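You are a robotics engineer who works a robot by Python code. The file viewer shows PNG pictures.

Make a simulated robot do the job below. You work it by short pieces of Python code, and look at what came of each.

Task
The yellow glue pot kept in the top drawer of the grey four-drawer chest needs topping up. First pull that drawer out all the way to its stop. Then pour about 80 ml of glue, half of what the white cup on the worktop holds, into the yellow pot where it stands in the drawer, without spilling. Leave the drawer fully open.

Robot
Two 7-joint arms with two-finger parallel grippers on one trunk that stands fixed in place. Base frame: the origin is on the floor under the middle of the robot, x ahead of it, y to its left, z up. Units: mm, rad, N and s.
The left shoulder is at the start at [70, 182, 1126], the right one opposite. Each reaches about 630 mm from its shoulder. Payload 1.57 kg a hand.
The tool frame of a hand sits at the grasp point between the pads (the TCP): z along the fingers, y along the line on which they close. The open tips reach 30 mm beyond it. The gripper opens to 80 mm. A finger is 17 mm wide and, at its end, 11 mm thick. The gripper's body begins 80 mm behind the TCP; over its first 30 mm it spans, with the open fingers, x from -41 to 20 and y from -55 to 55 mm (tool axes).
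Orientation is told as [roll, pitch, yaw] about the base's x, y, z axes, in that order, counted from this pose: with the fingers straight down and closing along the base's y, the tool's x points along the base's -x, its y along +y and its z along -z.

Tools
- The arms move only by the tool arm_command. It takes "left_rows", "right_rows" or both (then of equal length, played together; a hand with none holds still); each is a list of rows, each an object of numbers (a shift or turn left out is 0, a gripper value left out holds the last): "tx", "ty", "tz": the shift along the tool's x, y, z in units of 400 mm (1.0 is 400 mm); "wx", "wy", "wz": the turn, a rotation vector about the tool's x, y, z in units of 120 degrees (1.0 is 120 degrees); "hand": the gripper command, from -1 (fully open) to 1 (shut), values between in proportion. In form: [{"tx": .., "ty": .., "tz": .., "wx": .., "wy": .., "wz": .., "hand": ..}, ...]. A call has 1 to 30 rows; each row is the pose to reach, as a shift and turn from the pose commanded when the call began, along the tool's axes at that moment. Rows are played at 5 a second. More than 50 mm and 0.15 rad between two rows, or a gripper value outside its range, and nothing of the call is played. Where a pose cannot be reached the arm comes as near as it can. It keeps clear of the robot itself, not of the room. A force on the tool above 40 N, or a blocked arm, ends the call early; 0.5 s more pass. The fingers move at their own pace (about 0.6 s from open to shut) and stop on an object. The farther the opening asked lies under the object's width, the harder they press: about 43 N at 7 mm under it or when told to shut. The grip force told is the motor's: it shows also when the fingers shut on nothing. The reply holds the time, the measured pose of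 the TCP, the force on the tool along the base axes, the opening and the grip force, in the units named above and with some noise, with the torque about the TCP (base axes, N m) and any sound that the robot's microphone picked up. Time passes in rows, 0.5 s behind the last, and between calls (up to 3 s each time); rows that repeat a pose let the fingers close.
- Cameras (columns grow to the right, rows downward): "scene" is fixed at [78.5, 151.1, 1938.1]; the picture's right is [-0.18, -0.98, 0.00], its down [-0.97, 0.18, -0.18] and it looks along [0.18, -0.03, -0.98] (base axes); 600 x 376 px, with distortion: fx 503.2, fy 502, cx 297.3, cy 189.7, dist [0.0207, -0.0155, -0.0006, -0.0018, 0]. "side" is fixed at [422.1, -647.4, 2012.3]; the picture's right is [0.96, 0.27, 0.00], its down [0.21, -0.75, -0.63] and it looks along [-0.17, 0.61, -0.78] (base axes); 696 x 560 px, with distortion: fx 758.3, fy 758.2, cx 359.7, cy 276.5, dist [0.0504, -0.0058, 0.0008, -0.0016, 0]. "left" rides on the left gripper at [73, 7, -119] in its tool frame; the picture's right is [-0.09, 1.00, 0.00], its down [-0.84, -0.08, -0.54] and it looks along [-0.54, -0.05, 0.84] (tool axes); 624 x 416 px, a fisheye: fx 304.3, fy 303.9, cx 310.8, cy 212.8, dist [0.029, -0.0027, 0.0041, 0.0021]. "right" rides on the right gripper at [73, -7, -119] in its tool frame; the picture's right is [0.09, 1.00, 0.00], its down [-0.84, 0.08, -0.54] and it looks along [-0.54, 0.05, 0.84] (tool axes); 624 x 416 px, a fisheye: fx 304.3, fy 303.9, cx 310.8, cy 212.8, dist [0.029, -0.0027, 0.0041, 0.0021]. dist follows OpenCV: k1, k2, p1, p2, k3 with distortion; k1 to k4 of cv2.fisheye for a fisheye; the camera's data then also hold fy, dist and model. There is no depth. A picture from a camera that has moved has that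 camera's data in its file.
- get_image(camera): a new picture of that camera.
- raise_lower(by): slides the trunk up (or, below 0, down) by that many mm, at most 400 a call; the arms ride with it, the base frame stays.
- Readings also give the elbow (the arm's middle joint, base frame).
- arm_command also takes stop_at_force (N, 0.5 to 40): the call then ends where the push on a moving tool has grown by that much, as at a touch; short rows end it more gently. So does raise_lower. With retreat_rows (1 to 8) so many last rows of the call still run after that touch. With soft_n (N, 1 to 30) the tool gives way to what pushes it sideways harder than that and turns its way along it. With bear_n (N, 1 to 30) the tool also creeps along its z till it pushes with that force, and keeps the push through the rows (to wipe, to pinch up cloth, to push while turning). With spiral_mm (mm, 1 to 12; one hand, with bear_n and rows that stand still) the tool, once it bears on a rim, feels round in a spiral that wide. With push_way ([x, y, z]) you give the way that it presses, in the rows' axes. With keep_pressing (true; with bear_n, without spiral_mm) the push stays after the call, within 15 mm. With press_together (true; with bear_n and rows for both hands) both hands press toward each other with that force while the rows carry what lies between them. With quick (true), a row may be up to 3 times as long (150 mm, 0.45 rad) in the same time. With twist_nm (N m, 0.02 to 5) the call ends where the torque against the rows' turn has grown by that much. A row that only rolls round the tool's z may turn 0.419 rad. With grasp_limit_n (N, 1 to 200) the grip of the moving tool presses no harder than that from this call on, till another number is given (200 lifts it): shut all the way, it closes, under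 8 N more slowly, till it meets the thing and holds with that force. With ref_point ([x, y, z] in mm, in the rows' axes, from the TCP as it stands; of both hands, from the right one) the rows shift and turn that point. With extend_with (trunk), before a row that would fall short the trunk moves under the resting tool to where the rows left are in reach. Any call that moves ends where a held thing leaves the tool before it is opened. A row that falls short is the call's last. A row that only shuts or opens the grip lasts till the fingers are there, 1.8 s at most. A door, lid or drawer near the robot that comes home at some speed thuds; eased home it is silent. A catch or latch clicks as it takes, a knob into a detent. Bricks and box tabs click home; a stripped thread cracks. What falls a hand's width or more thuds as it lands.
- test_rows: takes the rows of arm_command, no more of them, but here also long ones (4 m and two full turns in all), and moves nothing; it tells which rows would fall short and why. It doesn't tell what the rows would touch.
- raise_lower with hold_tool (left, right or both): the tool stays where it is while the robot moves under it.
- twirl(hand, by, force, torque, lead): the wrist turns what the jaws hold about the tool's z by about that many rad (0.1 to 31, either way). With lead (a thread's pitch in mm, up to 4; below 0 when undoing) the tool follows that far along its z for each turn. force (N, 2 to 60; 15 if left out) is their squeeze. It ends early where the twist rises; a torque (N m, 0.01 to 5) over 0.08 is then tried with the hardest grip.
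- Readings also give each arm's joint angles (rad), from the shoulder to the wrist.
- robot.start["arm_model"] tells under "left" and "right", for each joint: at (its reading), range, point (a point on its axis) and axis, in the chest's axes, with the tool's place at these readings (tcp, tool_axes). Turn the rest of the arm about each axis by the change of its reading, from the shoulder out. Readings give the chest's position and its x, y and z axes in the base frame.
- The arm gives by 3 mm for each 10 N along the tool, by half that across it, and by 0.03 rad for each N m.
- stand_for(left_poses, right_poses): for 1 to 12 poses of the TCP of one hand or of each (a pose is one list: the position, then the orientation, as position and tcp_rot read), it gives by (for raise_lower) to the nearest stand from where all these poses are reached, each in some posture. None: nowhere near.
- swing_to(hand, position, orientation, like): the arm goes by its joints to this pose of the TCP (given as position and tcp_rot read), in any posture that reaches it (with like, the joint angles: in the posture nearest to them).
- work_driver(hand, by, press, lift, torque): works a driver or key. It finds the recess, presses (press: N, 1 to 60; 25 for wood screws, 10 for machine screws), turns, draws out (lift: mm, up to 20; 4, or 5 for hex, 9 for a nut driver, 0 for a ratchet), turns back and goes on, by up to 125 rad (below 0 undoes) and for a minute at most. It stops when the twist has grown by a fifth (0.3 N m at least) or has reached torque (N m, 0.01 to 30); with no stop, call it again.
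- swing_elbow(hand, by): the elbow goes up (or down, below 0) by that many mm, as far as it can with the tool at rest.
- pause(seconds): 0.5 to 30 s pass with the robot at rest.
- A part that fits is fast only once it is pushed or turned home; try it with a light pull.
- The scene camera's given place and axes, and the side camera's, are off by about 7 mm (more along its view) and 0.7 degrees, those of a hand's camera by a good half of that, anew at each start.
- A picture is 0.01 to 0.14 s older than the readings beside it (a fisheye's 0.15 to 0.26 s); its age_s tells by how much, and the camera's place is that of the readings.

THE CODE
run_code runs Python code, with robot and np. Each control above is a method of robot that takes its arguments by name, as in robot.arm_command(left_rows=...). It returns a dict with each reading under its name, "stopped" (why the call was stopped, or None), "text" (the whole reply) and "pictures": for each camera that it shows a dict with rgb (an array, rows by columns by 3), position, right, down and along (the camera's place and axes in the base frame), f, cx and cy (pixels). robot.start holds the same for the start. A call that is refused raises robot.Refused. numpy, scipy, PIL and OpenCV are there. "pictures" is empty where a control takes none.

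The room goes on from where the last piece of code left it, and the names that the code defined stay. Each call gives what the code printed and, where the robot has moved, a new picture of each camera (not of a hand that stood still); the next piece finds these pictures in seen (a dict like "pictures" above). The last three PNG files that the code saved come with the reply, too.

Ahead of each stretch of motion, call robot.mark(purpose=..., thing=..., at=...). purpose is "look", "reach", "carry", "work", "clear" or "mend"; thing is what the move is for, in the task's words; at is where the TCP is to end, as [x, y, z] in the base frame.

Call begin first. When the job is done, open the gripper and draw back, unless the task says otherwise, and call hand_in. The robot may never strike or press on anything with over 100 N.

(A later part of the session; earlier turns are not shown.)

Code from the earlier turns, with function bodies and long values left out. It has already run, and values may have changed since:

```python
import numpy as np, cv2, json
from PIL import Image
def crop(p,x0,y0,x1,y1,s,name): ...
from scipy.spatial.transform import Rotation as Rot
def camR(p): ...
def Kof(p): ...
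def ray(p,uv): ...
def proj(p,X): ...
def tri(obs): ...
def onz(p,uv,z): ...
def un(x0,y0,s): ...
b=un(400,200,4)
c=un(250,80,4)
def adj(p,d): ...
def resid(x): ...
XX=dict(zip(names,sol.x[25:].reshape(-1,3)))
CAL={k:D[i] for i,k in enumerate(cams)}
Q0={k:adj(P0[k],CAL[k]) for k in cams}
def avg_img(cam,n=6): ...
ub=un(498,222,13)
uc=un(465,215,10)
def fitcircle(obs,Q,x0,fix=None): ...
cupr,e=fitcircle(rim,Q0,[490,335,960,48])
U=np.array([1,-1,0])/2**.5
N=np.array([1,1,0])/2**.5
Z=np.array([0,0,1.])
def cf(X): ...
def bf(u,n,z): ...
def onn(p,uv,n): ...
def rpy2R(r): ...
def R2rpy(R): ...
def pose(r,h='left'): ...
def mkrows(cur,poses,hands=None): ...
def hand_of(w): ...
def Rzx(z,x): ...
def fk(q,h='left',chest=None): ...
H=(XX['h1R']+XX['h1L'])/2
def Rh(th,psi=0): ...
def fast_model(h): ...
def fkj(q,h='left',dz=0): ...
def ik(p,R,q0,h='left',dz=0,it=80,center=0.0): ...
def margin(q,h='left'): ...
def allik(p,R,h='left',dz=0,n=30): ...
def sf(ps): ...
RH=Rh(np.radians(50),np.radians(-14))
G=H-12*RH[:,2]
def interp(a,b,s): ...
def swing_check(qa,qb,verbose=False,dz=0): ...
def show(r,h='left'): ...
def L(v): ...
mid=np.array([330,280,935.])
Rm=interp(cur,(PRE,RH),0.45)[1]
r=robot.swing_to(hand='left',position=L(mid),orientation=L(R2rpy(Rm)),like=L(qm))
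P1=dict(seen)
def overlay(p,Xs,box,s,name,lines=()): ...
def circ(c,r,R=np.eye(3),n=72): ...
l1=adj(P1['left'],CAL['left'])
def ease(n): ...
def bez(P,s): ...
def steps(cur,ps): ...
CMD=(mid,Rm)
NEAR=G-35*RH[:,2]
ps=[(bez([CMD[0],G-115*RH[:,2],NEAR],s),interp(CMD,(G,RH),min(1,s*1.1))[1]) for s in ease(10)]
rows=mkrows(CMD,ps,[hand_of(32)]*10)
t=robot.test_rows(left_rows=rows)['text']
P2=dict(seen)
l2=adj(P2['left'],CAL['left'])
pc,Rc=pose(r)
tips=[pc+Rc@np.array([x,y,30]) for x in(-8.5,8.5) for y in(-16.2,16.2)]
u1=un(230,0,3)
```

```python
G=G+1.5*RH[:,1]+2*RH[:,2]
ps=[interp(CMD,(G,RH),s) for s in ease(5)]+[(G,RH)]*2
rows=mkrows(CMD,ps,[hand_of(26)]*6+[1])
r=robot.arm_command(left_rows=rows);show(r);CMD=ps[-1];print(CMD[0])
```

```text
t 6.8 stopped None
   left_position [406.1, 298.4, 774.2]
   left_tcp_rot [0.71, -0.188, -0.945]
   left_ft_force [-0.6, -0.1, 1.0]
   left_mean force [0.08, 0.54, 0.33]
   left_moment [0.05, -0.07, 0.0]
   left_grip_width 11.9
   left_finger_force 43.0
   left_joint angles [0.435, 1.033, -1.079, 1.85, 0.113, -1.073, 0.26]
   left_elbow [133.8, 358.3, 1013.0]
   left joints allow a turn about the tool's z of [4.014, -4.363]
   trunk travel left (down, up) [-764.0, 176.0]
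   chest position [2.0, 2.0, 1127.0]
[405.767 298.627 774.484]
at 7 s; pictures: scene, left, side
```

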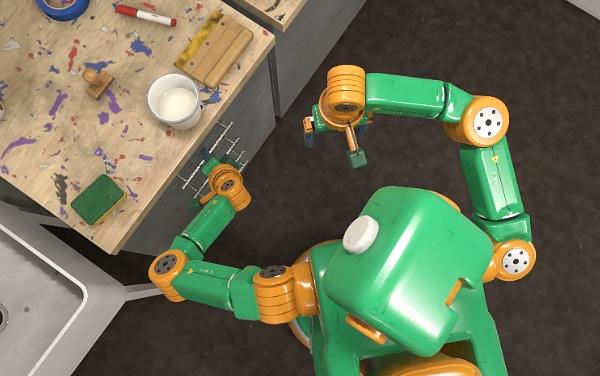

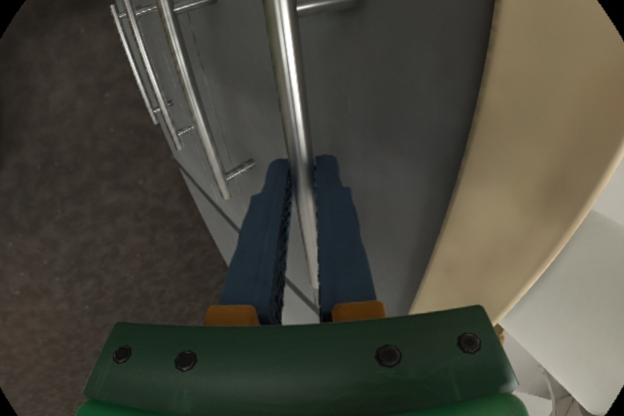

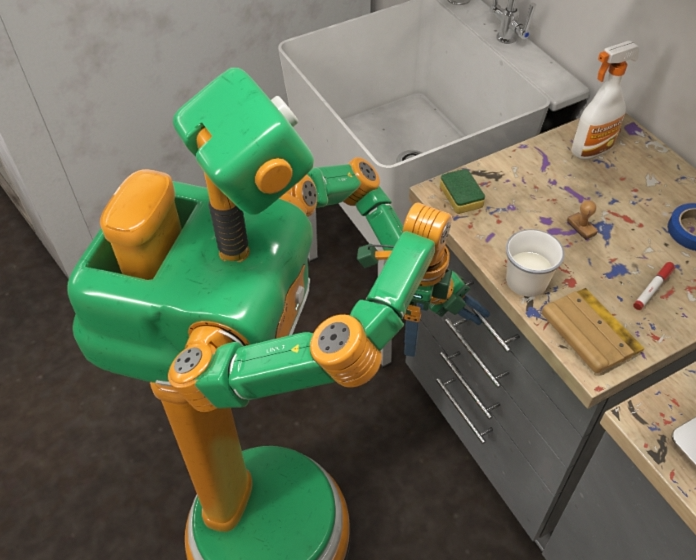

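```python
robot.mark(purpose='work',thing='top drawer',at=L(G-300*N))
ps=[(G-140*s*N,RH) for s in ease(14)]
rows=mkrows(CMD,ps)
t=robot.test_rows(left_rows=rows)['text'];print(t)
r=robot.arm_command(left_rows=rows,soft_n=8);show(r);CMD=ps[-1];print(CMD[0],cf(pose(r)[0]-G))
```

```text
every row is in reach
t 10.1 stopped None
   left_position [307.1, 199.9, 774.4]
   left_tcp_rot [0.719, -0.184, -0.941]
   left_ft_force [2.6, 3.6, 0.8]
   left_moment [0.21, -0.14, 0.03]
   left_grip_width 11.9
   left_finger_force 43.3
   left_joint angles [0.195, 0.824, -1.227, 2.225, -0.293, -1.599, 0.424]
   left_elbow [111.0, 326.9, 966.6]
   left joints allow a turn about the tool's z of [4.363, -3.665]
   trunk travel left (down, up) [-764.0, 176.0]
   chest position [2.7, 2.4, 1127.0]
[306.772 199.632 774.484] [   0.043 -139.578   -0.084]
at 10 s; pictures: scene, left, side
```

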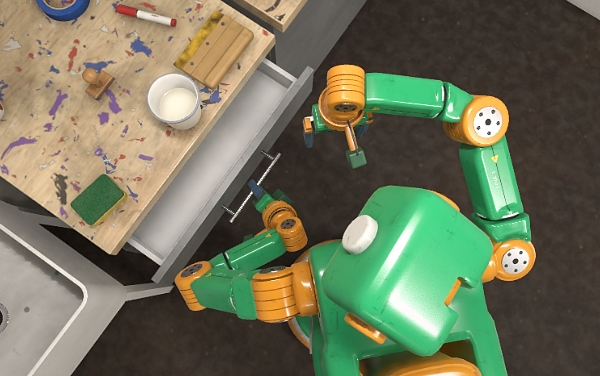

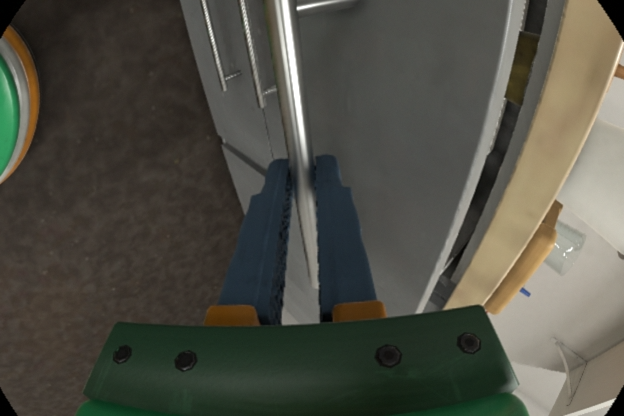

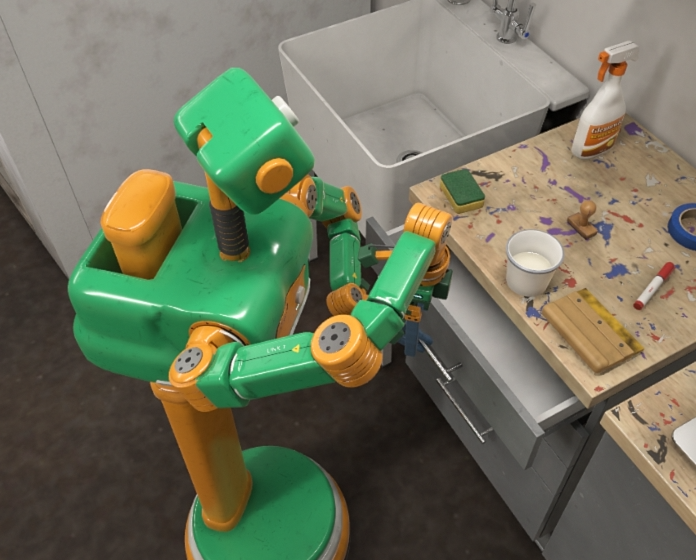

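```python
ps=[(G-d*N,RH) for d in np.arange(150,401,10)]
rows=mkrows(CMD,ps)
t=robot.test_rows(left_rows=rows)['text'];print(t)
if t.startswith('every'):
    robot.mark(purpose='work',thing='top drawer',at=L(G-380*N))
    r=robot.arm_command(left_rows=rows,soft_n=8,stop_at_force=12);show(r);print(cf(pose(r)[0]-G));print(r['text'])
```

```text
every row is in reach
t 20.9 stopped None
   left_position [123.6, 15.0, 776.1]
   left_tcp_rot [0.718, -0.183, -0.941]
   left_ft_force [1.2, 2.8, 0.6]
   left_moment [0.27, -0.1, 0.13]
   left_grip_width 11.9
   left_finger_force 42.7
   left_joint angles [-0.253, -0.009, -1.686, 1.717, -0.977, -2.033, 0.529]
   left_elbow [13.8, 161.2, 919.5]
   left joints allow a turn about the tool's z of [0.175, -1.571]
   trunk travel left (down, up) [-764.0, 176.0]
   chest position [2.5, 0.6, 1125.9]
[   1.033 -400.076    1.616]
time_s: 20.9
left_position: [123.6, 15.0, 776.1]
left_tcp_rot: [0.718, -0.183, -0.941]
left_ft_force: [1.2, 2.8, 0.6]
left_moment: [0.27, -0.1, 0.13]
left_grip_width: 11.9
left_finger_force: 42.7
left_joint angles: [-0.253, -0.009, -1.686, 1.717, -0.977, -2.033, 0.529]
left_elbow: [13.8, 161.2, 919.5]
right_position: [327.8, 37.3, 1067.7]
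right_tcp_rot: [-0.002, 0.001, 0.0]
right_ft_force: [-0.4, -0.1, 0.2]
right_moment: [0.0, 0.0, 0.02]
right_grip_width: 79.9
right_finger_force: 0.1
right_joint angles: [2.014, -0.049, -1.438, 1.234, -1.178, 1.808, -1.782]
right_elbow: [265.9, -148.5, 1221.0]
left joints allow a turn about the tool's z of: [0.175, -1.571]
trunk travel left (down, up): [-764.0, 176.0]
chest position: [2.5, 0.6, 1125.9]
chest axes: [[1.0, 0.0, -0.0017], [0.0, 1.0, -0.0008], [0.0017, 0.0008, 1.0]]
at 21 s; pictures: scene, left, side
```

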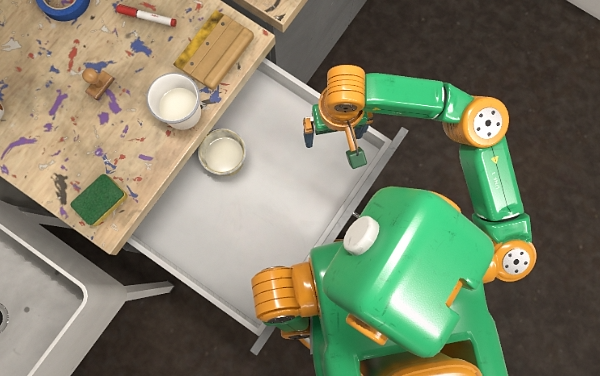

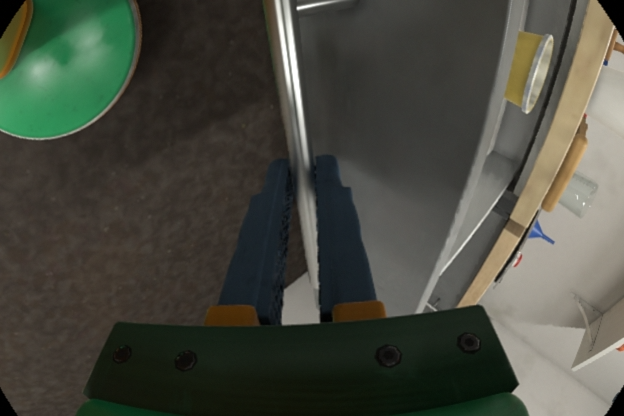

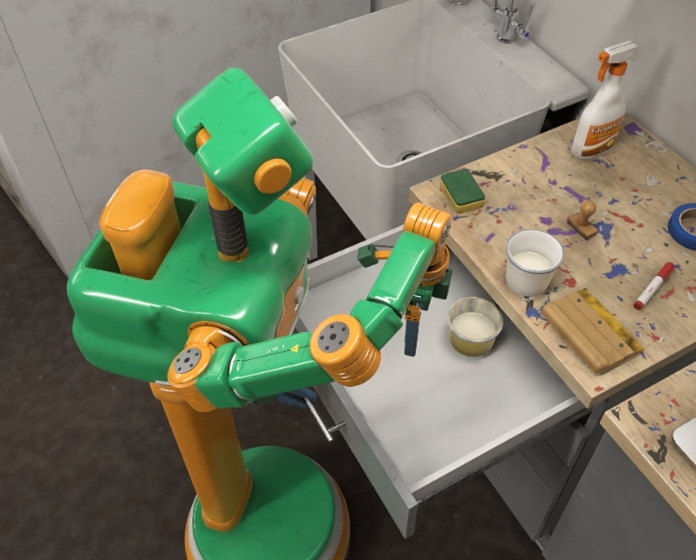

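```python
P3=dict(seen)
cur=pose(r);qc=np.array(r['left_joint angles']);rlast=r
bar=cur[0]+11*cur[1][:,2]
def Rmod(dth,dpsi):  # steeper by dth about the bar, dpsi about the closing line
    return Rot.from_rotvec(-U*np.radians(dth)).as_matrix()@cur[1]@Rot.from_rotvec([0,np.radians(dpsi),0]).as_matrix()
print(Rmod(10,0)[:,2],cur[1][:,2])
for dth,dpsi in [(0,0),(-10,0),(10,0),(25,0),(0,10),(10,10),(20,14),(0,-10),(15,-10)]:
    ps=[]
    for i in range(1,9):
        R=Rmod(dth*i/8,dpsi*i/8);ps.append((bar-10*i*N-11*R[:,2],R))
    print(dth,dpsi,robot.test_rows(left_rows=mkrows(cur,ps))['text'])
    print('     ',[sf([p]) for p in ps])
crop(P3['side'],400,250,640,480,4,'a.png')
crop(P3['left'],400,0,624,320,3,'b.png')
```

```text
[ 0.515  0.179 -0.838] [ 0.612  0.277 -0.741]
0 0 left hand would fall short: row 3, 4, 5, 6, 7, 8 (row 3: the arm would meet the robot's body; short by 7.0 mm and 0.0 rad; no clear posture reaches the last pose from here; it does with the tool turned by [-0.297, 0.419, -0.105] rad about the base axes; with extend_with the robot looks for a place from which the rows are in reach)
      ['0.0', '0.0', 'None', 'None', 'None', 'None', 'None', 'None']
-10 0 left hand would fall short: row 2, 3, 4, 5, 6, 7, 8 (row 2: the arm would meet the robot's body; short by 4.0 mm and 0.0 rad; no clear posture reaches the last pose from here; it does with the tool turned by [-0.297, 0.436, -0.087] rad about the base axes; with extend_with the robot looks for a place from which the rows are in reach)
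      ['0.0', 'None', 'None', 'None', 'None', 'None', 'None', 'None']
10 0 left hand would fall short: row 4, 5, 6, 7, 8 (row 4: the arm would meet the robot's body; short by 5.0 mm and 0.017 rad; no clear posture reaches the last pose from here; it does with the tool turned by [-0.157, 0.209, -0.052] rad about the base axes; with extend_with the robot looks for a place from which the rows are in reach)
      ['0.0', '0.0', '0.0', 'None', 'None', 'None', 'None', 'None']
25 0 every row is in reach
      ['0.0', '0.0', '0.0', '0.0', '0.0', '0.0', '0.0', '0.0']
0 10 left hand would fall short: row 3, 4, 5, 6, 7, 8 (row 3: the arm would meet the robot's body; short by 8.0 mm and 0.017 rad; no clear posture reaches the last pose from here; with extend_with the robot looks for a place from which the rows are in reach)
      ['0.0', 'None', 'None', 'None', 'None', 'None', 'None', 'None']
10 10 left hand would fall short: row 4, 5, 6, 7, 8 (row 4: the arm would meet the robot's body; short by 13.0 mm and 0.035 rad; no clear posture reaches the last pose from here; it does with the tool turned by [-0.244, 0.017, -0.105] rad about the base axes; with extend_with the robot looks for a place from which the rows are in reach)
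      ['0.0', '0.0', 'None', 'None', 'None', 'None', 'None', 'None']
20 14 left hand would fall short: row 4, 5, 6, 7, 8 (row 4: the arm would meet the robot's body; short by 10.0 mm and 0.052 rad; no clear posture reaches the last pose from here; it does with the tool turned by [-0.175, -0.175, -0.087] rad about the base axes; with extend_with the robot looks for a place from which the rows are in reach)
      ['0.0', '0.0', 'None', 'None', 'None', 'None', 'None', 'None']
0 -10 left hand would fall short: row 2, 3, 4, 5, 6, 7, 8 (row 2: the arm would meet the robot's body; short by 4.0 mm and 0.0 rad; no clear posture reaches the last pose from here; it does with the tool turned by [-0.244, 0.436, -0.157] rad about the base axes; with extend_with the robot looks for a place from which the rows are in reach)
      ['0.0', 'None', 'None', 'None', 'None', 'None', 'None', 'None']
15 -10 left hand would fall short: row 4, 5, 6, 7, 8 (row 4: the arm would meet the robot's body; short by 13.0 mm and 0.052 rad; no clear posture reaches the last pose from here; it does with the tool turned by [-0.14, 0.209, -0.105] rad about the base axes; with extend_with the robot looks for a place from which the rows are in reach)
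      ['0.0', '0.0', 'None', 'None', 'None', 'None', 'None', 'None']
at 21 s; pictures: scene, side, a.png, b.png
```

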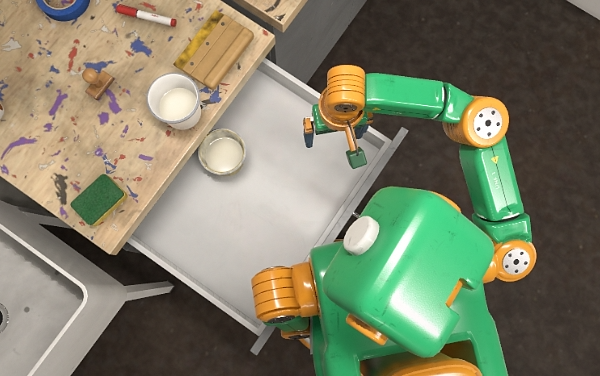

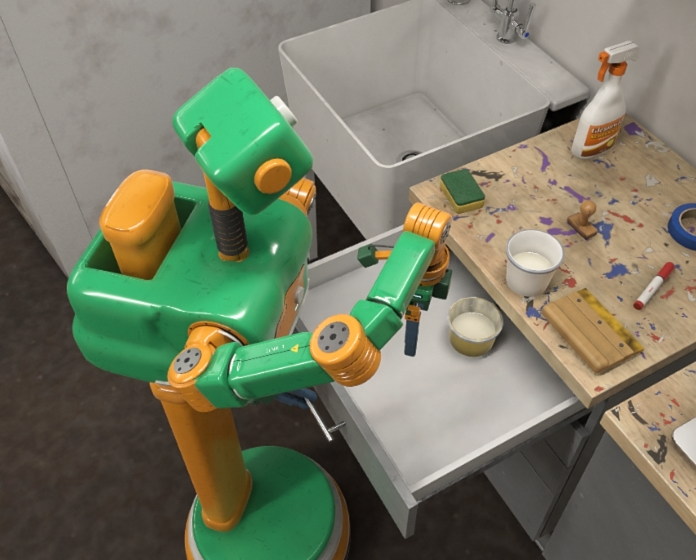

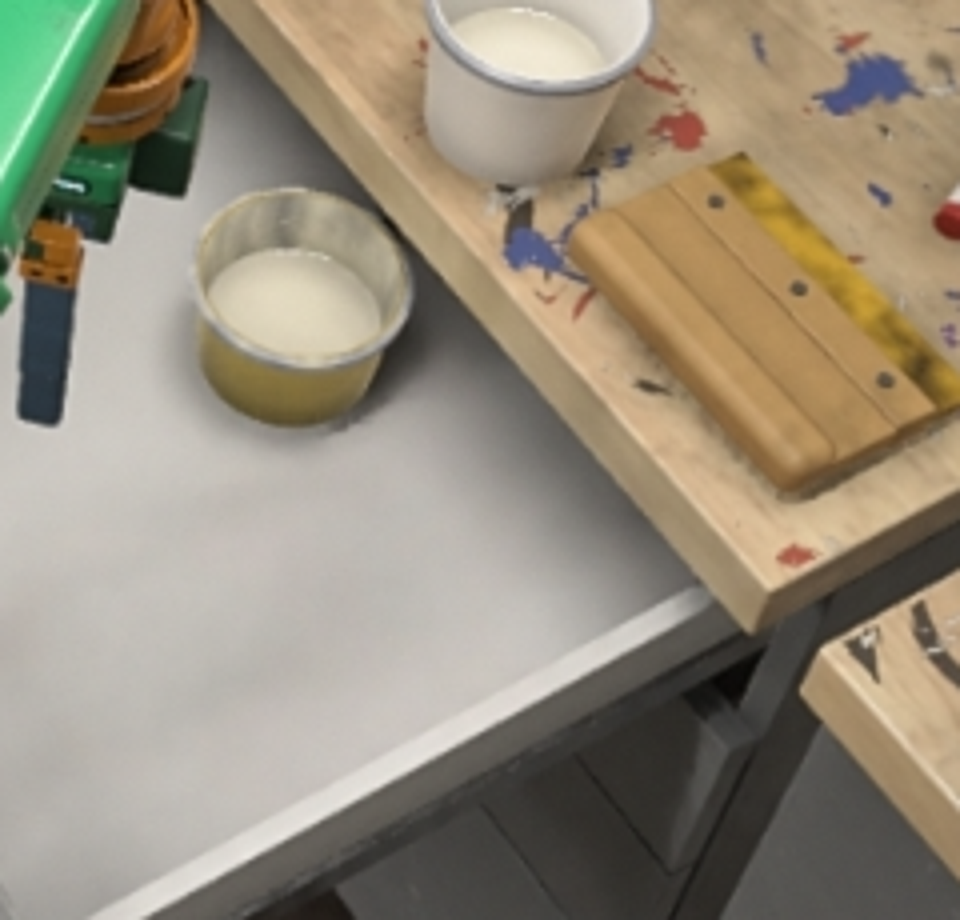

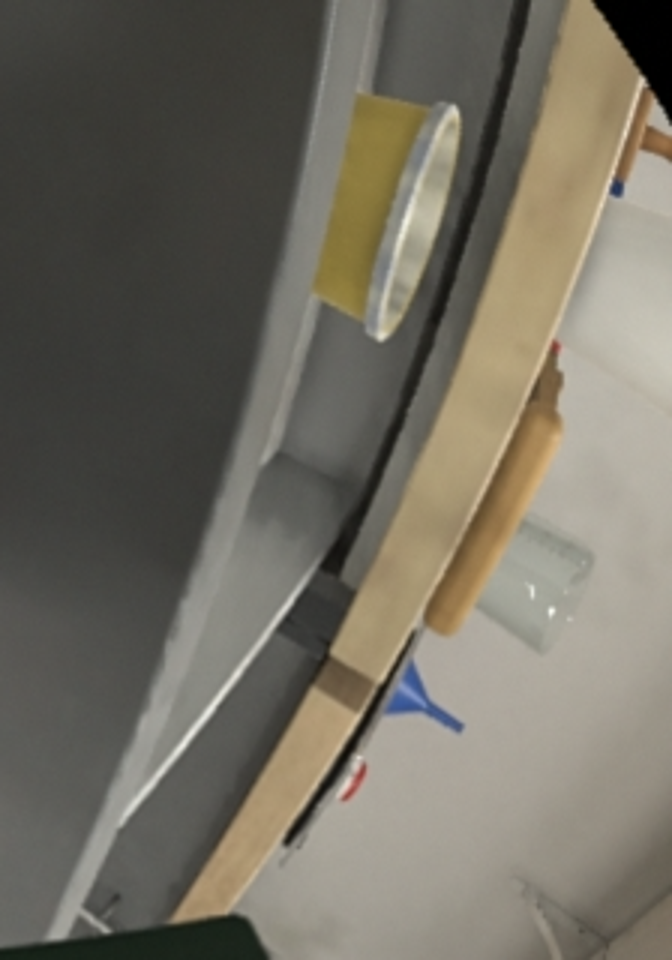

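```python
ps=[]
for i in range(1,9):
    R=Rmod(25*i/8,0);ps.append((bar-10*i*N-11*R[:,2],R))
robot.mark(purpose='work',thing='top drawer',at=L(ps[3][0]))
r=robot.arm_command(left_rows=mkrows(cur,ps),stop_at_force=12);show(r);print(cf(pose(r)[0]+11*pose(r)[1][:,2]-G-11*RH[:,2]),cf(np.array(r['left_ft_force'])));print(r['text'][:300])
```

```text
t 23.5 stopped stopped in row 6 (left hand): the force on the tool changed by as much as was asked; the commanded pose now lies on the row's line, as far along as the tool got
   left_position [93.0, -14.1, 778.5]
   left_tcp_rot [0.478, -0.218, -0.896]
   left_ft_force [1.6, 1.8, 1.2]
   left_moment [-0.12, 0.11, -0.09]
   left_grip_width 11.9
   left_finger_force 42.9
   left_joint angles [-0.44, -0.019, -1.574, 1.834, -0.998, -1.873, 0.456]
   left_elbow [-22.4, 153.8, 926.1]
   left joints allow a turn about the tool's z of [3.491, 0.0]
   trunk travel left (down, up) [-764.0, 176.0]
   chest position [2.3, 0.7, 1125.8]
   stopped in row 6 (left hand) the force on the tool changed by as much as was asked; the commanded pose now lies on the row's line, as far along as the tool got
[  -0.031 -444.355    2.656] [-0.141  2.404  1.2  ]
time_s: 23.5
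left_position: [93.0, -14.1, 778.5]
left_tcp_rot: [0.478, -0.218, -0.896]
left_ft_force: [1.6, 1.8, 1.2]
left_moment: [-0.12, 0.11, -0.09]
left_grip_width: 11.9
left_finger_force: 42.9
left_joint angles: [-0.44, -0.019, -1.574, 1.834, -0.998, -1.873, 0.456]
left_elbow: [-22.4, 153.8, 92
at 24 s; pictures: scene, left, side
```

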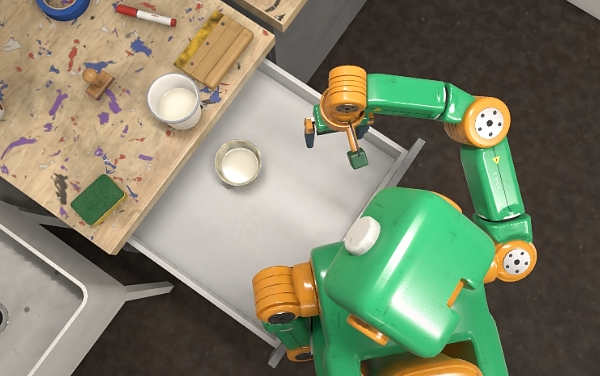

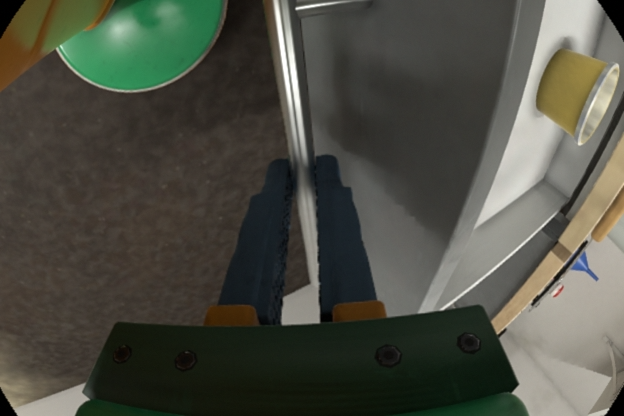

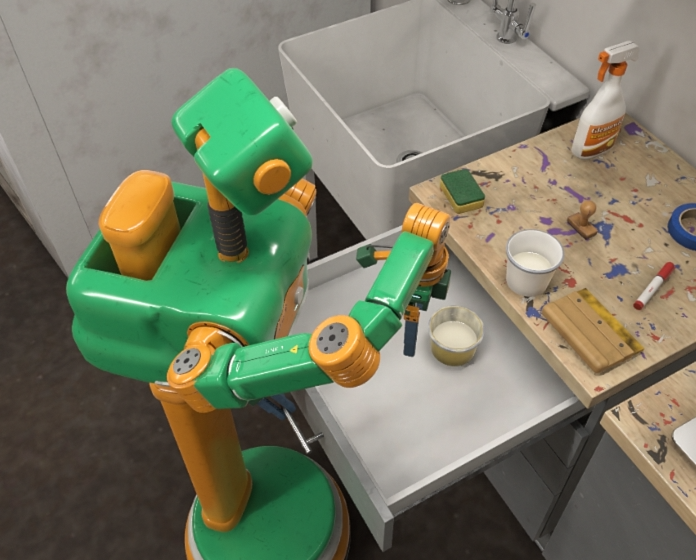

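```python
P4=dict(seen);cur=pose(r);print(r['right_position'],r['right_tcp_rot'])
ps=[(cur[0]-d*N,cur[1]) for d in (1.5,3,3,3)]
rows=mkrows(cur,ps);t=robot.test_rows(left_rows=rows)['text'];print(t)
robot.mark(purpose='work',thing='top drawer',at=L(ps[-1][0]))
r=robot.arm_command(left_rows=rows);show(r);print(cf(pose(r)[0]-cur[0]),cf(np.array(r['left_ft_force'])))
```

```text
[327.4, 37.3, 1068.0] [-0.001, 0.001, -0.002]
every row is in reach
t 24.4 stopped None
   left_position [92.9, -14.2, 778.5]
   left_tcp_rot [0.481, -0.218, -0.894]
   left_ft_force [8.0, 8.3, 1.1]
   left_mean force [6.94, 6.99, 1.66]
   left_moment [0.1, -0.02, -0.05]
   left_grip_width 11.9
   left_finger_force 43.5
   left_joint angles [-0.443, -0.028, -1.578, 1.817, -1.005, -1.874, 0.463]
   left_elbow [-22.1, 152.7, 931.3]
   left joints allow a turn about the tool's z of [3.491, 0.0]
   trunk travel left (down, up) [-764.0, 176.0]
   chest position [3.1, 2.0, 1125.9]
[ 0.    -0.141  0.   ] [-0.212 11.526  1.1  ]
at 24 s; pictures: scene, side
```

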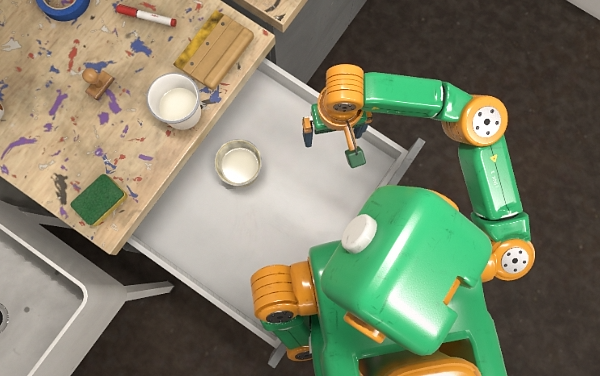

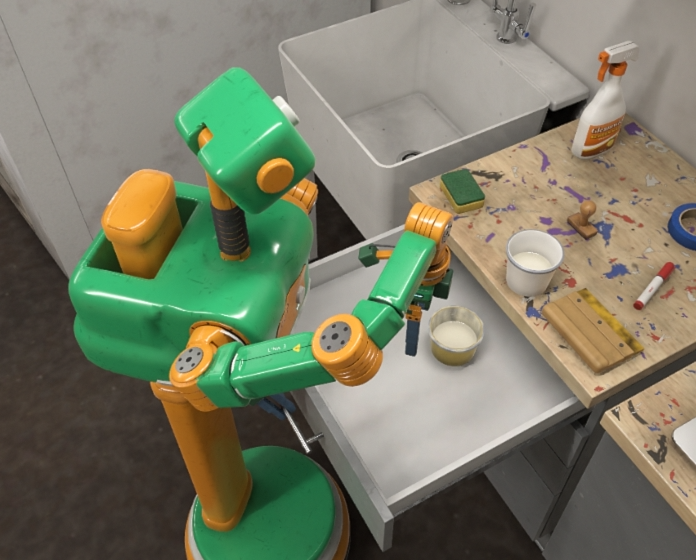

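```python
CMD=ps[-1];rlast=r
sc4,_=avg_img('scene');sd4,_=avg_img('side');lf4,_=avg_img('left');rt4,_=avg_img('right')
crop(sc4,205,130,275,200,14,'a.png')
crop(sd4,420,298,492,374,13,'b.png')
crop(rt4,300,40,560,300,4,'c.png')
```

```text
at 24 s; pictures: a.png, b.png, c.png
```

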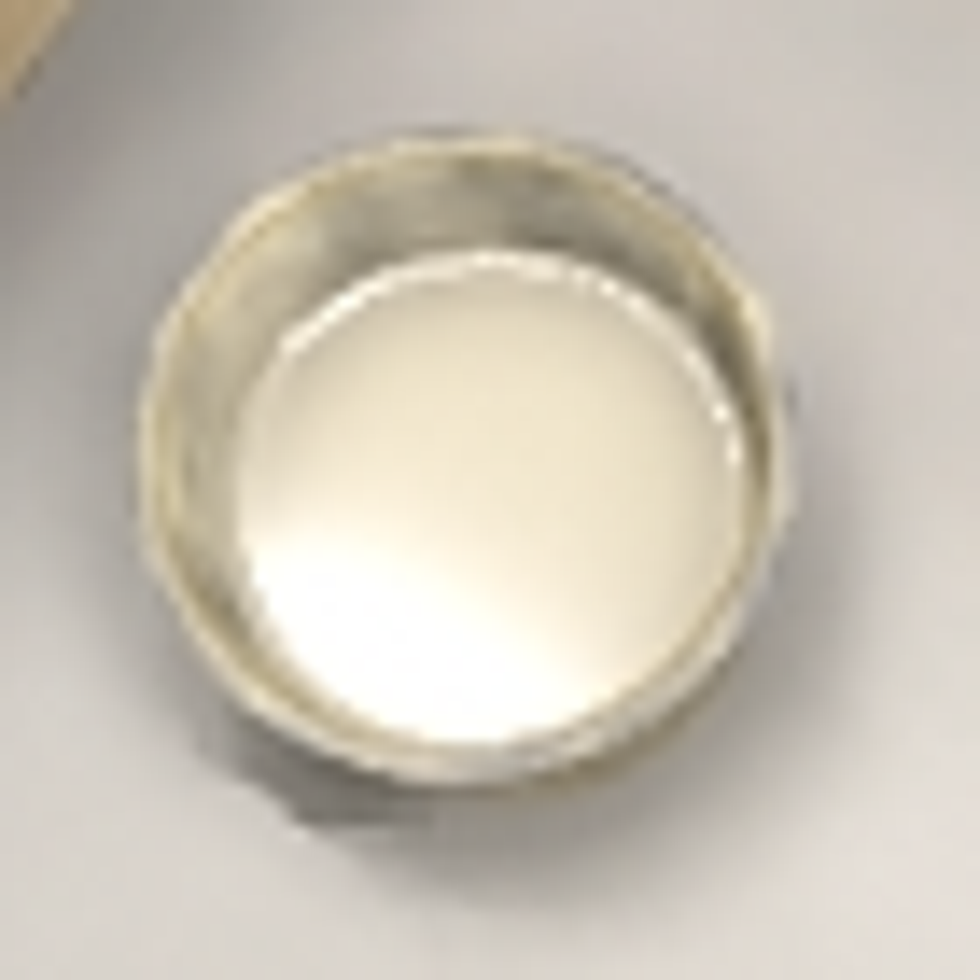

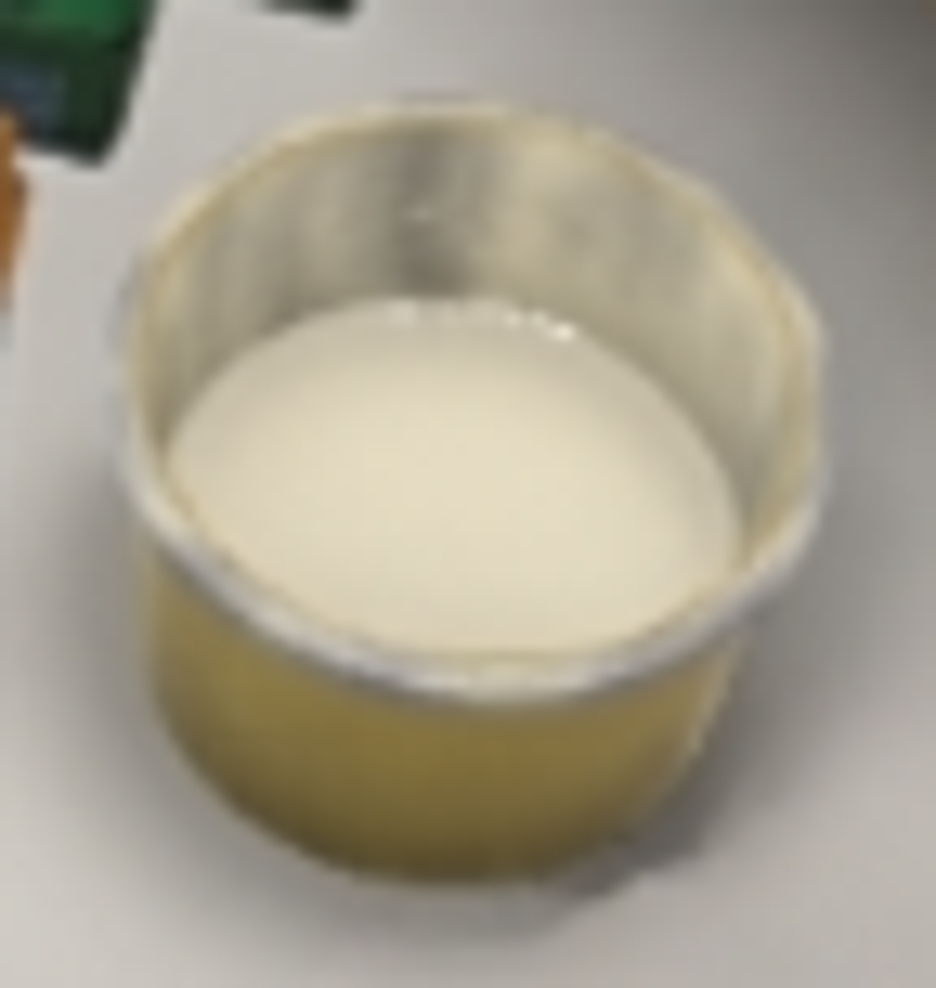

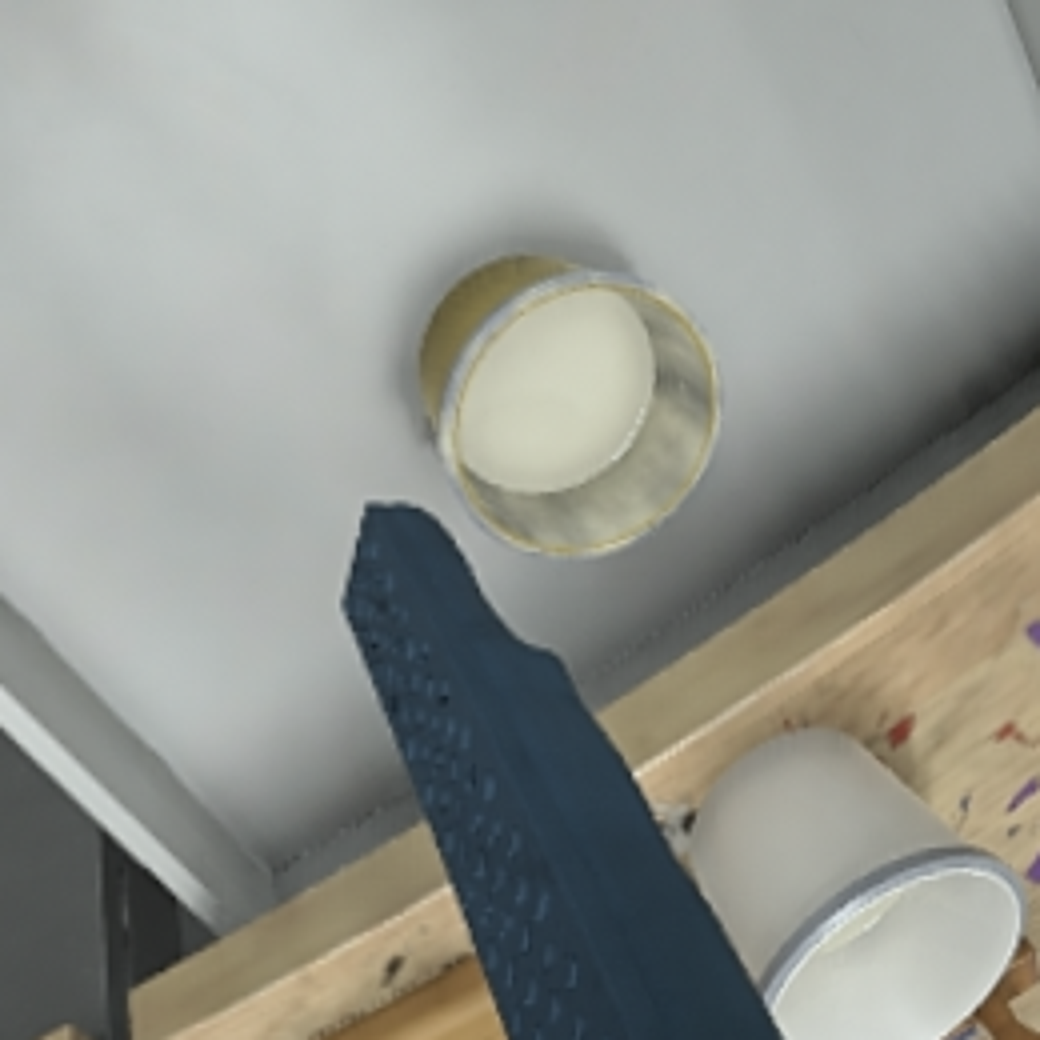

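```python
va=un(205,130,14);vb=un(420,298,13);vc=un(300,40,4)
Q4=dict(scene=sc4,side=sd4,left=lf4,right=rt4)
prim={'scene':[va(*p) for p in [(470,150),(300,200),(190,330),(160,470),(205,615),(320,715),(460,750),(620,700),(735,585),(768,440),(725,290),(610,180)]],
'side':[vb(*p) for p in [(440,118),(270,160),(165,270),(145,390),(200,530),(340,630),(500,660),(660,630),(780,530),(805,400),(745,260),(610,155)]],
'right':[vc(*p) for p in [(600,285),(530,305),(475,365),(455,435),(490,520),(570,551),(660,518),(714,420),(690,325)]]}
potr,e=fitcircle(prim,Q4,[380,230,780,50]);print('pot rim',potr,e,cf(potr[:3]))
pliq={'scene':[va(*p) for p in [(490,248),(360,285),(265,375),(238,490),(262,620),(620,280),(710,370),(745,470)]],
'side':[vb(*p) for p in [(170,450),(240,360),(340,308),(460,296),(590,340),(690,430),(738,530)]],
'right':[vc(*p) for p in [(470,472),(530,492),(590,479),(636,435),(655,375),(635,310)]]}
potl,e=fitcircle(pliq,Q4,[380,230,740,45]);print('liq',potl,e,fitcircle(pliq,Q4,[380,230,740,45],{0:potr[0],1:potr[1]}))
pbase={'side':[vb(*p) for p in [(155,690),(230,805),(340,870),(460,885),(590,850),(690,760)]],'right':[vc(*p) for p in [(420,375),(440,305),(480,268),(525,254),(560,260)]]}
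print('base',fitcircle(pbase,Q4,[380,230,710,45],{0:potr[0],1:potr[1]}))
print('front top right',cf(tri([(sc4,(425,142)),(sd4,(385,521))])[0]))
print('floor back corner',cf(onz(rt4,vc(275,875),715)))
print('side wall top',cf(onn(sd4,(400,505),130)),cf(onz(sc4,(262,62),800)),cf(onz(sc4,(130,240),800)))
```

```text
pot rim [373.008 231.254 800.929  50.206] 0.7497458892077892 [100.235 427.278 800.929]
liq [372.938 230.961 763.413  43.726] 0.7407574926654541 (array([373.008, 231.241, 762.936,  43.77 ]), np.float64(0.7193263305227209))
base (array([373.004, 231.265, 730.882,  44.244]), np.float64(0.5152172537413493))
front top right [373.667 101.999 829.042]
floor back corner [335.856 598.795 715.   ]
side wall top [374.452 130.    861.421] [330.322 521.878 800.   ] [-180.774  517.648  800.   ]
at 24 s; pictures: none, as the robot has not moved
```

```python
# outer wall: closest approach of silhouette rays to the cup's axis
def sil(p,uv,c):
    d=ray(p,uv);o=p['position'];t=((c[:2]-o[:2])@d[:2])/(d[:2]@d[:2]);X=o+t*d
    return round(np.hypot(*(X[:2]-c[:2])),1),round(X[2],1)
print('right cam, right edge',[sil(Q0['right'],uc(*p),cupr) for p in [(520,135),(620,228),(730,337)]])
print('right cam, left edge',[sil(Q0['right'],uc(*p),cupr) for p in [(80,410),(110,490)]])
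print('side left',[sil(Q0['side'],ub(*p),cupr) for p in [(106,710),(117,600),(126,500)]])
print('side right',[sil(Q0['side'],ub(*p),cupr) for p in [(625,880),(690,755),(750,645)]])
print('left cam',[sil(Q0['left'],c(*p),cupr) for p in [(337,740),(331,800),(327,860),(540,715),(567,770),(592,820)]])
def capacity(th,rb,rt,Hh,head=0):
    z=(np.arange(400)+.5)/400*Hh;r=rb+(rt-rb)*z/Hh
    x0=rt-(Hh-z)/np.tan(th)-head/np.sin(th)  # liquid where x>x0
    t=np.clip(x0/r,-1,1);return np.sum(r*r*(np.arccos(t)-t*np.sqrt(1-t*t)))*Hh/400/1000
for rb,rt_,Hh in [(36.5,46.5,86),(37,45,86),(38,47,85),(36,48,87)]:
    print(rb,rt_,Hh,[(t,round(capacity(np.radians(t),rb,rt_,Hh))) for t in (46,48,50,52,56,60,62,64,66,68)])
cur=pose(rlast)
for d,up in [(25,0),(20,15),(25,70)]:
    p1=cur[0]-d*cur[1][:,2]-3*cur[1][:,1]
    print(d,up,robot.test_rows(left_rows=mkrows(CMD,[(p1,cur[1]),(p1+up*Z,cur[1])]))['text'])
print(robot.test_rows(left_rows=mkrows(CMD,[(cur[0]-6*cur[1][:,1]+h*Z,cur[1]) for h in(0,20,40,60,80,100)]))['text'])
```

```text
right cam, right edge [(np.float64(39.8), np.float64(877.7)), (np.float64(42.5), np.float64(903.4)), (np.float64(44.9), np.float64(930.5))]
right cam, left edge [(np.float64(39.7), np.float64(868.3)), (np.float64(41.8), np.float64(885.2))]
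side left [(np.float64(39.9), np.float64(869.4)), (np.float64(42.0), np.float64(894.5)), (np.float64(44.0), np.float64(916.7))]
side right [(np.float64(39.6), np.float64(861.5)), (np.float64(43.2), np.float64(892.8)), (np.float64(46.6), np.float64(919.8))]
left cam [(np.float64(39.0), np.float64(863.9)), (np.float64(43.1), np.float64(896.3)), (np.float64(46.1), np.float64(925.6)), (np.float64(38.7), np.float64(871.6)), (np.float64(42.5), np.float64(903.5)), (np.float64(45.9), np.float64(930.0))]
36.5 46.5 86 [(46, 192), (48, 176), (50, 160), (52, 144), (56, 115), (60, 90), (62, 78), (64, 67), (66, 56), (68, 46)]
37 45 86 [(46, 197), (48, 182), (50, 166), (52, 150), (56, 122), (60, 96), (62, 84), (64, 72), (66, 62), (68, 52)]
38 47 85 [(46, 195), (48, 179), (50, 162), (52, 147), (56, 118), (60, 92), (62, 80), (64, 69), (66, 58), (68, 48)]
36 48 87 [(46, 191), (48, 174), (50, 158), (52, 142), (56, 113), (60, 86), (62, 74), (64, 63), (66, 53), (68, 43)]
25 0 left hand would fall short: row 1, 2 (row 1: the arm would meet the robot's body; short by 24.0 mm and 0.0 rad; the last pose is in reach with the trunk moved by 50.0 mm; with extend_with the robot looks for a place from which the rows are in reach)
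20 15 left hand would fall short: row 2 (row 2: the arm would meet the robot's body; short by 11.0 mm and 0.0 rad; the last pose is in reach with the trunk moved by 50.0 mm; with extend_with the robot looks for a place from which the rows are in reach)
25 70 left hand would fall short: row 1, 2 (row 1: the arm would meet the robot's body; short by 24.0 mm and 0.0 rad; the last pose is in reach with the trunk moved by 100.0 mm; with extend_with the robot looks for a place from which the rows are in reach)
left hand would fall short: row 3, 4, 5, 6 (row 3: the arm would meet the robot's body; short by 15.0 mm and 0.0 rad; the last pose is in reach with the trunk moved by 100.0 mm; with extend_with the robot looks for a place from which the rows are in reach)
at 24 s; pictures: scene, side
```

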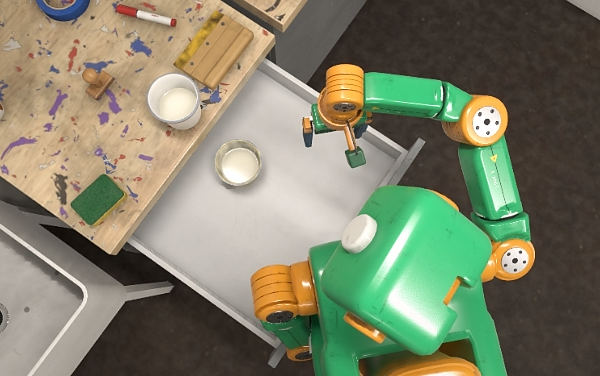

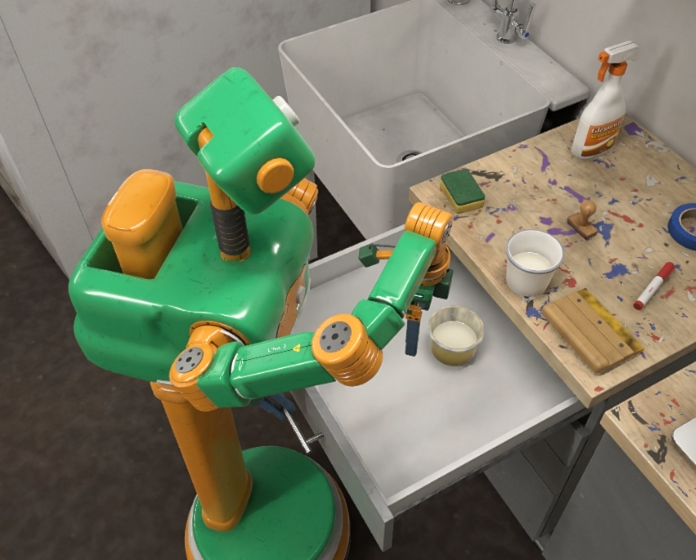

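```python
ALPHA=np.radians(6)
CUP=np.array([cupr[0],cupr[1],961.4])   # rim centre
POT=potr[:3].copy()
def dirv(deg): return np.array([np.cos(np.radians(deg)),np.sin(np.radians(deg)),0])
def cupgrasp(gdeg,depth=4):
    g=dirv(gdeg);z=-Z*np.cos(ALPHA)-g*np.sin(ALPHA);y=-g*np.cos(ALPHA)+Z*np.sin(ALPHA)
    return CUP+g*48+z*depth,np.array([np.cross(y,z),y,z]).T
def cupframe(ddeg,tilt):  # columns: side, toward lip, axis
    d=dirv(ddeg);t=np.radians(tilt);ax=Z*np.cos(t)+d*np.sin(t);l=d*np.cos(t)-Z*np.sin(t)
    return np.array([np.cross(l,ax),l,ax]).T
def plan(gdeg,ddeg,dz):
    GP,GR=cupgrasp(gdeg);C0=cupframe(gdeg-180,0);lip0=CUP+C0[:,1]*47
    Rrel=C0.T@GR;prel=C0.T@(GP-lip0)
    T=lambda lip,dd,t:(lip+cupframe(dd,t)@prel,cupframe(dd,t)@Rrel)
    lipP=POT-12*dirv(ddeg)+38*Z
    way=[(cur[0]+dz*Z,cur[1]),(np.array([260,120,930.]),cur[1]),(GP-55*GR[:,2],GR),(GP,GR),(GP+25*Z,GR),T(lipP+110*Z,ddeg,10),T(lipP,ddeg,48),T(lipP,ddeg,70)]
    q=np.array(rlast['left_joint angles'])
    for a_,b_ in zip(way[:-1],way[1:]):
        em=0;mm=9
        for s in np.linspace(0,1,12)[1:]:
            q,e,Ps=ik(*interp(a_,b_,s),q,dz=dz,it=20,center=0.1);em=max(em,e);mm=min(mm,margin(q))
        print('  ',b_[0].round(),q.round(2),'elb',Ps[3].round(),'wr',Ps[5].round(),round(em,3),round(mm,2))
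for gdeg,ddeg in[(225,135),(235,125)]:
    print(gdeg,ddeg);plan(gdeg,ddeg,120)
```

```text
225 135
   [260. 120. 930.] [-0.39  0.14 -0.66  2.45 -0.55 -1.68 -0.37] elb [   4.  199. 1039.] wr [ 159.   90. 1112.] 0.0 0.06
   [ 449.  289. 1012.] [ 1.    0.59 -0.54  1.18  0.74 -1.88 -0.62] elb [ 240.  294. 1163.] wr [ 433.  273. 1221.] 0.174 0.0
   [453. 293. 957.] [ 1.07  0.68 -0.98  1.04  1.03 -1.54 -0.55] elb [ 236.  305. 1172.] wr [ 437.  277. 1166.] 0.0 0.17
   [453. 293. 982.] [ 1.23  0.75 -1.21  1.09  1.2  -1.52 -0.49] elb [ 238.  315. 1197.] wr [ 437.  277. 1191.] 0.0 0.47
   [448. 156. 961.] [ 1.23  0.51 -1.31  1.18  1.28 -1.46  1.42] elb [ 263.  269. 1185.] wr [ 437.  167. 1171.] 0.0 0.47
   [428. 176. 907.] [ 0.66  1.   -1.16  1.56  1.44 -0.5   1.1 ] elb [ 162.  354. 1146.] wr [ 329.  275. 1063.] 0.0 0.61
   [407. 197. 926.] [-0.02  0.89 -0.37  1.49  2.15 -0.57  0.04] elb [  90.  346. 1103.] wr [ 274.  331. 1019.] 0.0 0.71
235 125
   [260. 120. 930.] [-0.39  0.14 -0.66  2.45 -0.55 -1.68 -0.37] elb [   4.  199. 1039.] wr [ 159.   90. 1112.] 0.0 0.06
   [ 456.  283. 1012.] [ 1.03 -0.03  0.51  1.09 -0.55 -1.92 -1.11] elb [ 269.  186. 1153.] wr [ 443.  265. 1221.] 0.152 0.0
   [459. 287. 957.] [ 0.98 -0.03  0.61  0.95 -0.58 -1.7  -1.1 ] elb [ 263.  187. 1140.] wr [ 447.  269. 1166.] 0.0 0.11
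   [459. 287. 982.] [ 1.02 -0.05  0.62  1.01 -0.62 -1.78 -1.13] elb [ 268.  184. 1149.] wr [ 447.  269. 1191.] 0.0 0.23
   [434. 145. 961.] [ 0.8  -0.37  0.43  1.29 -0.53 -1.9   0.34] elb [ 235.  112. 1118.] wr [ 425.  157. 1171.] 0.0 0.03
   [418. 167. 907.] [ 0.25  0.15  0.28  1.49  0.77 -1.52  0.37] elb [ 145.  221. 1044.] wr [ 337.  282. 1063.] 0.0 0.08
   [401. 192. 926.] [ 0.07  0.39  0.29  1.33  1.46 -1.32  0.07] elb [ 107.  270. 1049.] wr [ 292.  347. 1019.] 0.0 0.52
at 24 s; pictures: none, as the robot has not moved
```

```python
p1=cur[0]-6*cur[1][:,1]
robot.mark(purpose='clear',thing='handle of the top drawer',at=L(p1+120*Z))
ps=[(cur[0]-2*cur[1][:,1],cur[1]),(cur[0]-2*cur[1][:,1],cur[1]),(p1,cur[1])]
rows=mkrows(CMD,ps,[hand_of(34)]*3)
t=robot.test_rows(left_rows=rows)['text'];print(t)
r=robot.arm_command(left_rows=rows);show(r)
if r['stopped'] is None and np.linalg.norm(r['left_ft_force'])<2.5 and r['left_grip_width']>31:
    r=robot.raise_lower(by=120);show(r)
```

```text
every row is in reach
t 26.1 stopped None
   left_position [89.3, -17.8, 774.1]
   left_tcp_rot [0.481, -0.218, -0.894]
   left_ft_force [0.1, -1.1, 0.7]
   left_moment [0.0, 0.01, -0.01]
   left_grip_width 33.6
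   left_finger_force 0.0
   left_joint angles [-0.422, -0.031, -1.595, 1.794, -0.976, -1.88, 0.496]
   left_elbow [-21.0, 151.3, 927.9]
   left joints allow a turn about the tool's z of [3.491, 0.0]
   trunk travel left (down, up) [-764.0, 176.0]
   chest position [1.1, 0.4, 1125.5]
t 28.1 stopped None
   left_position [90.6, -16.1, 896.3]
   left_tcp_rot [0.481, -0.216, -0.894]
   left_ft_force [0.2, 0.3, 0.6]
   left_moment [-0.02, 0.01, 0.02]
   left_grip_width 33.6
   left_finger_force 0.0
   left_joint angles [-0.421, -0.026, -1.599, 1.798, -0.974, -1.883, 0.497]
   left_elbow [-20.5, 151.6, 1048.9]
   trunk travel left (down, up) [-884.0, 56.0]
   chest position [1.8, 1.0, 1246.3]
at 28 s; pictures: scene, right, left, side
```

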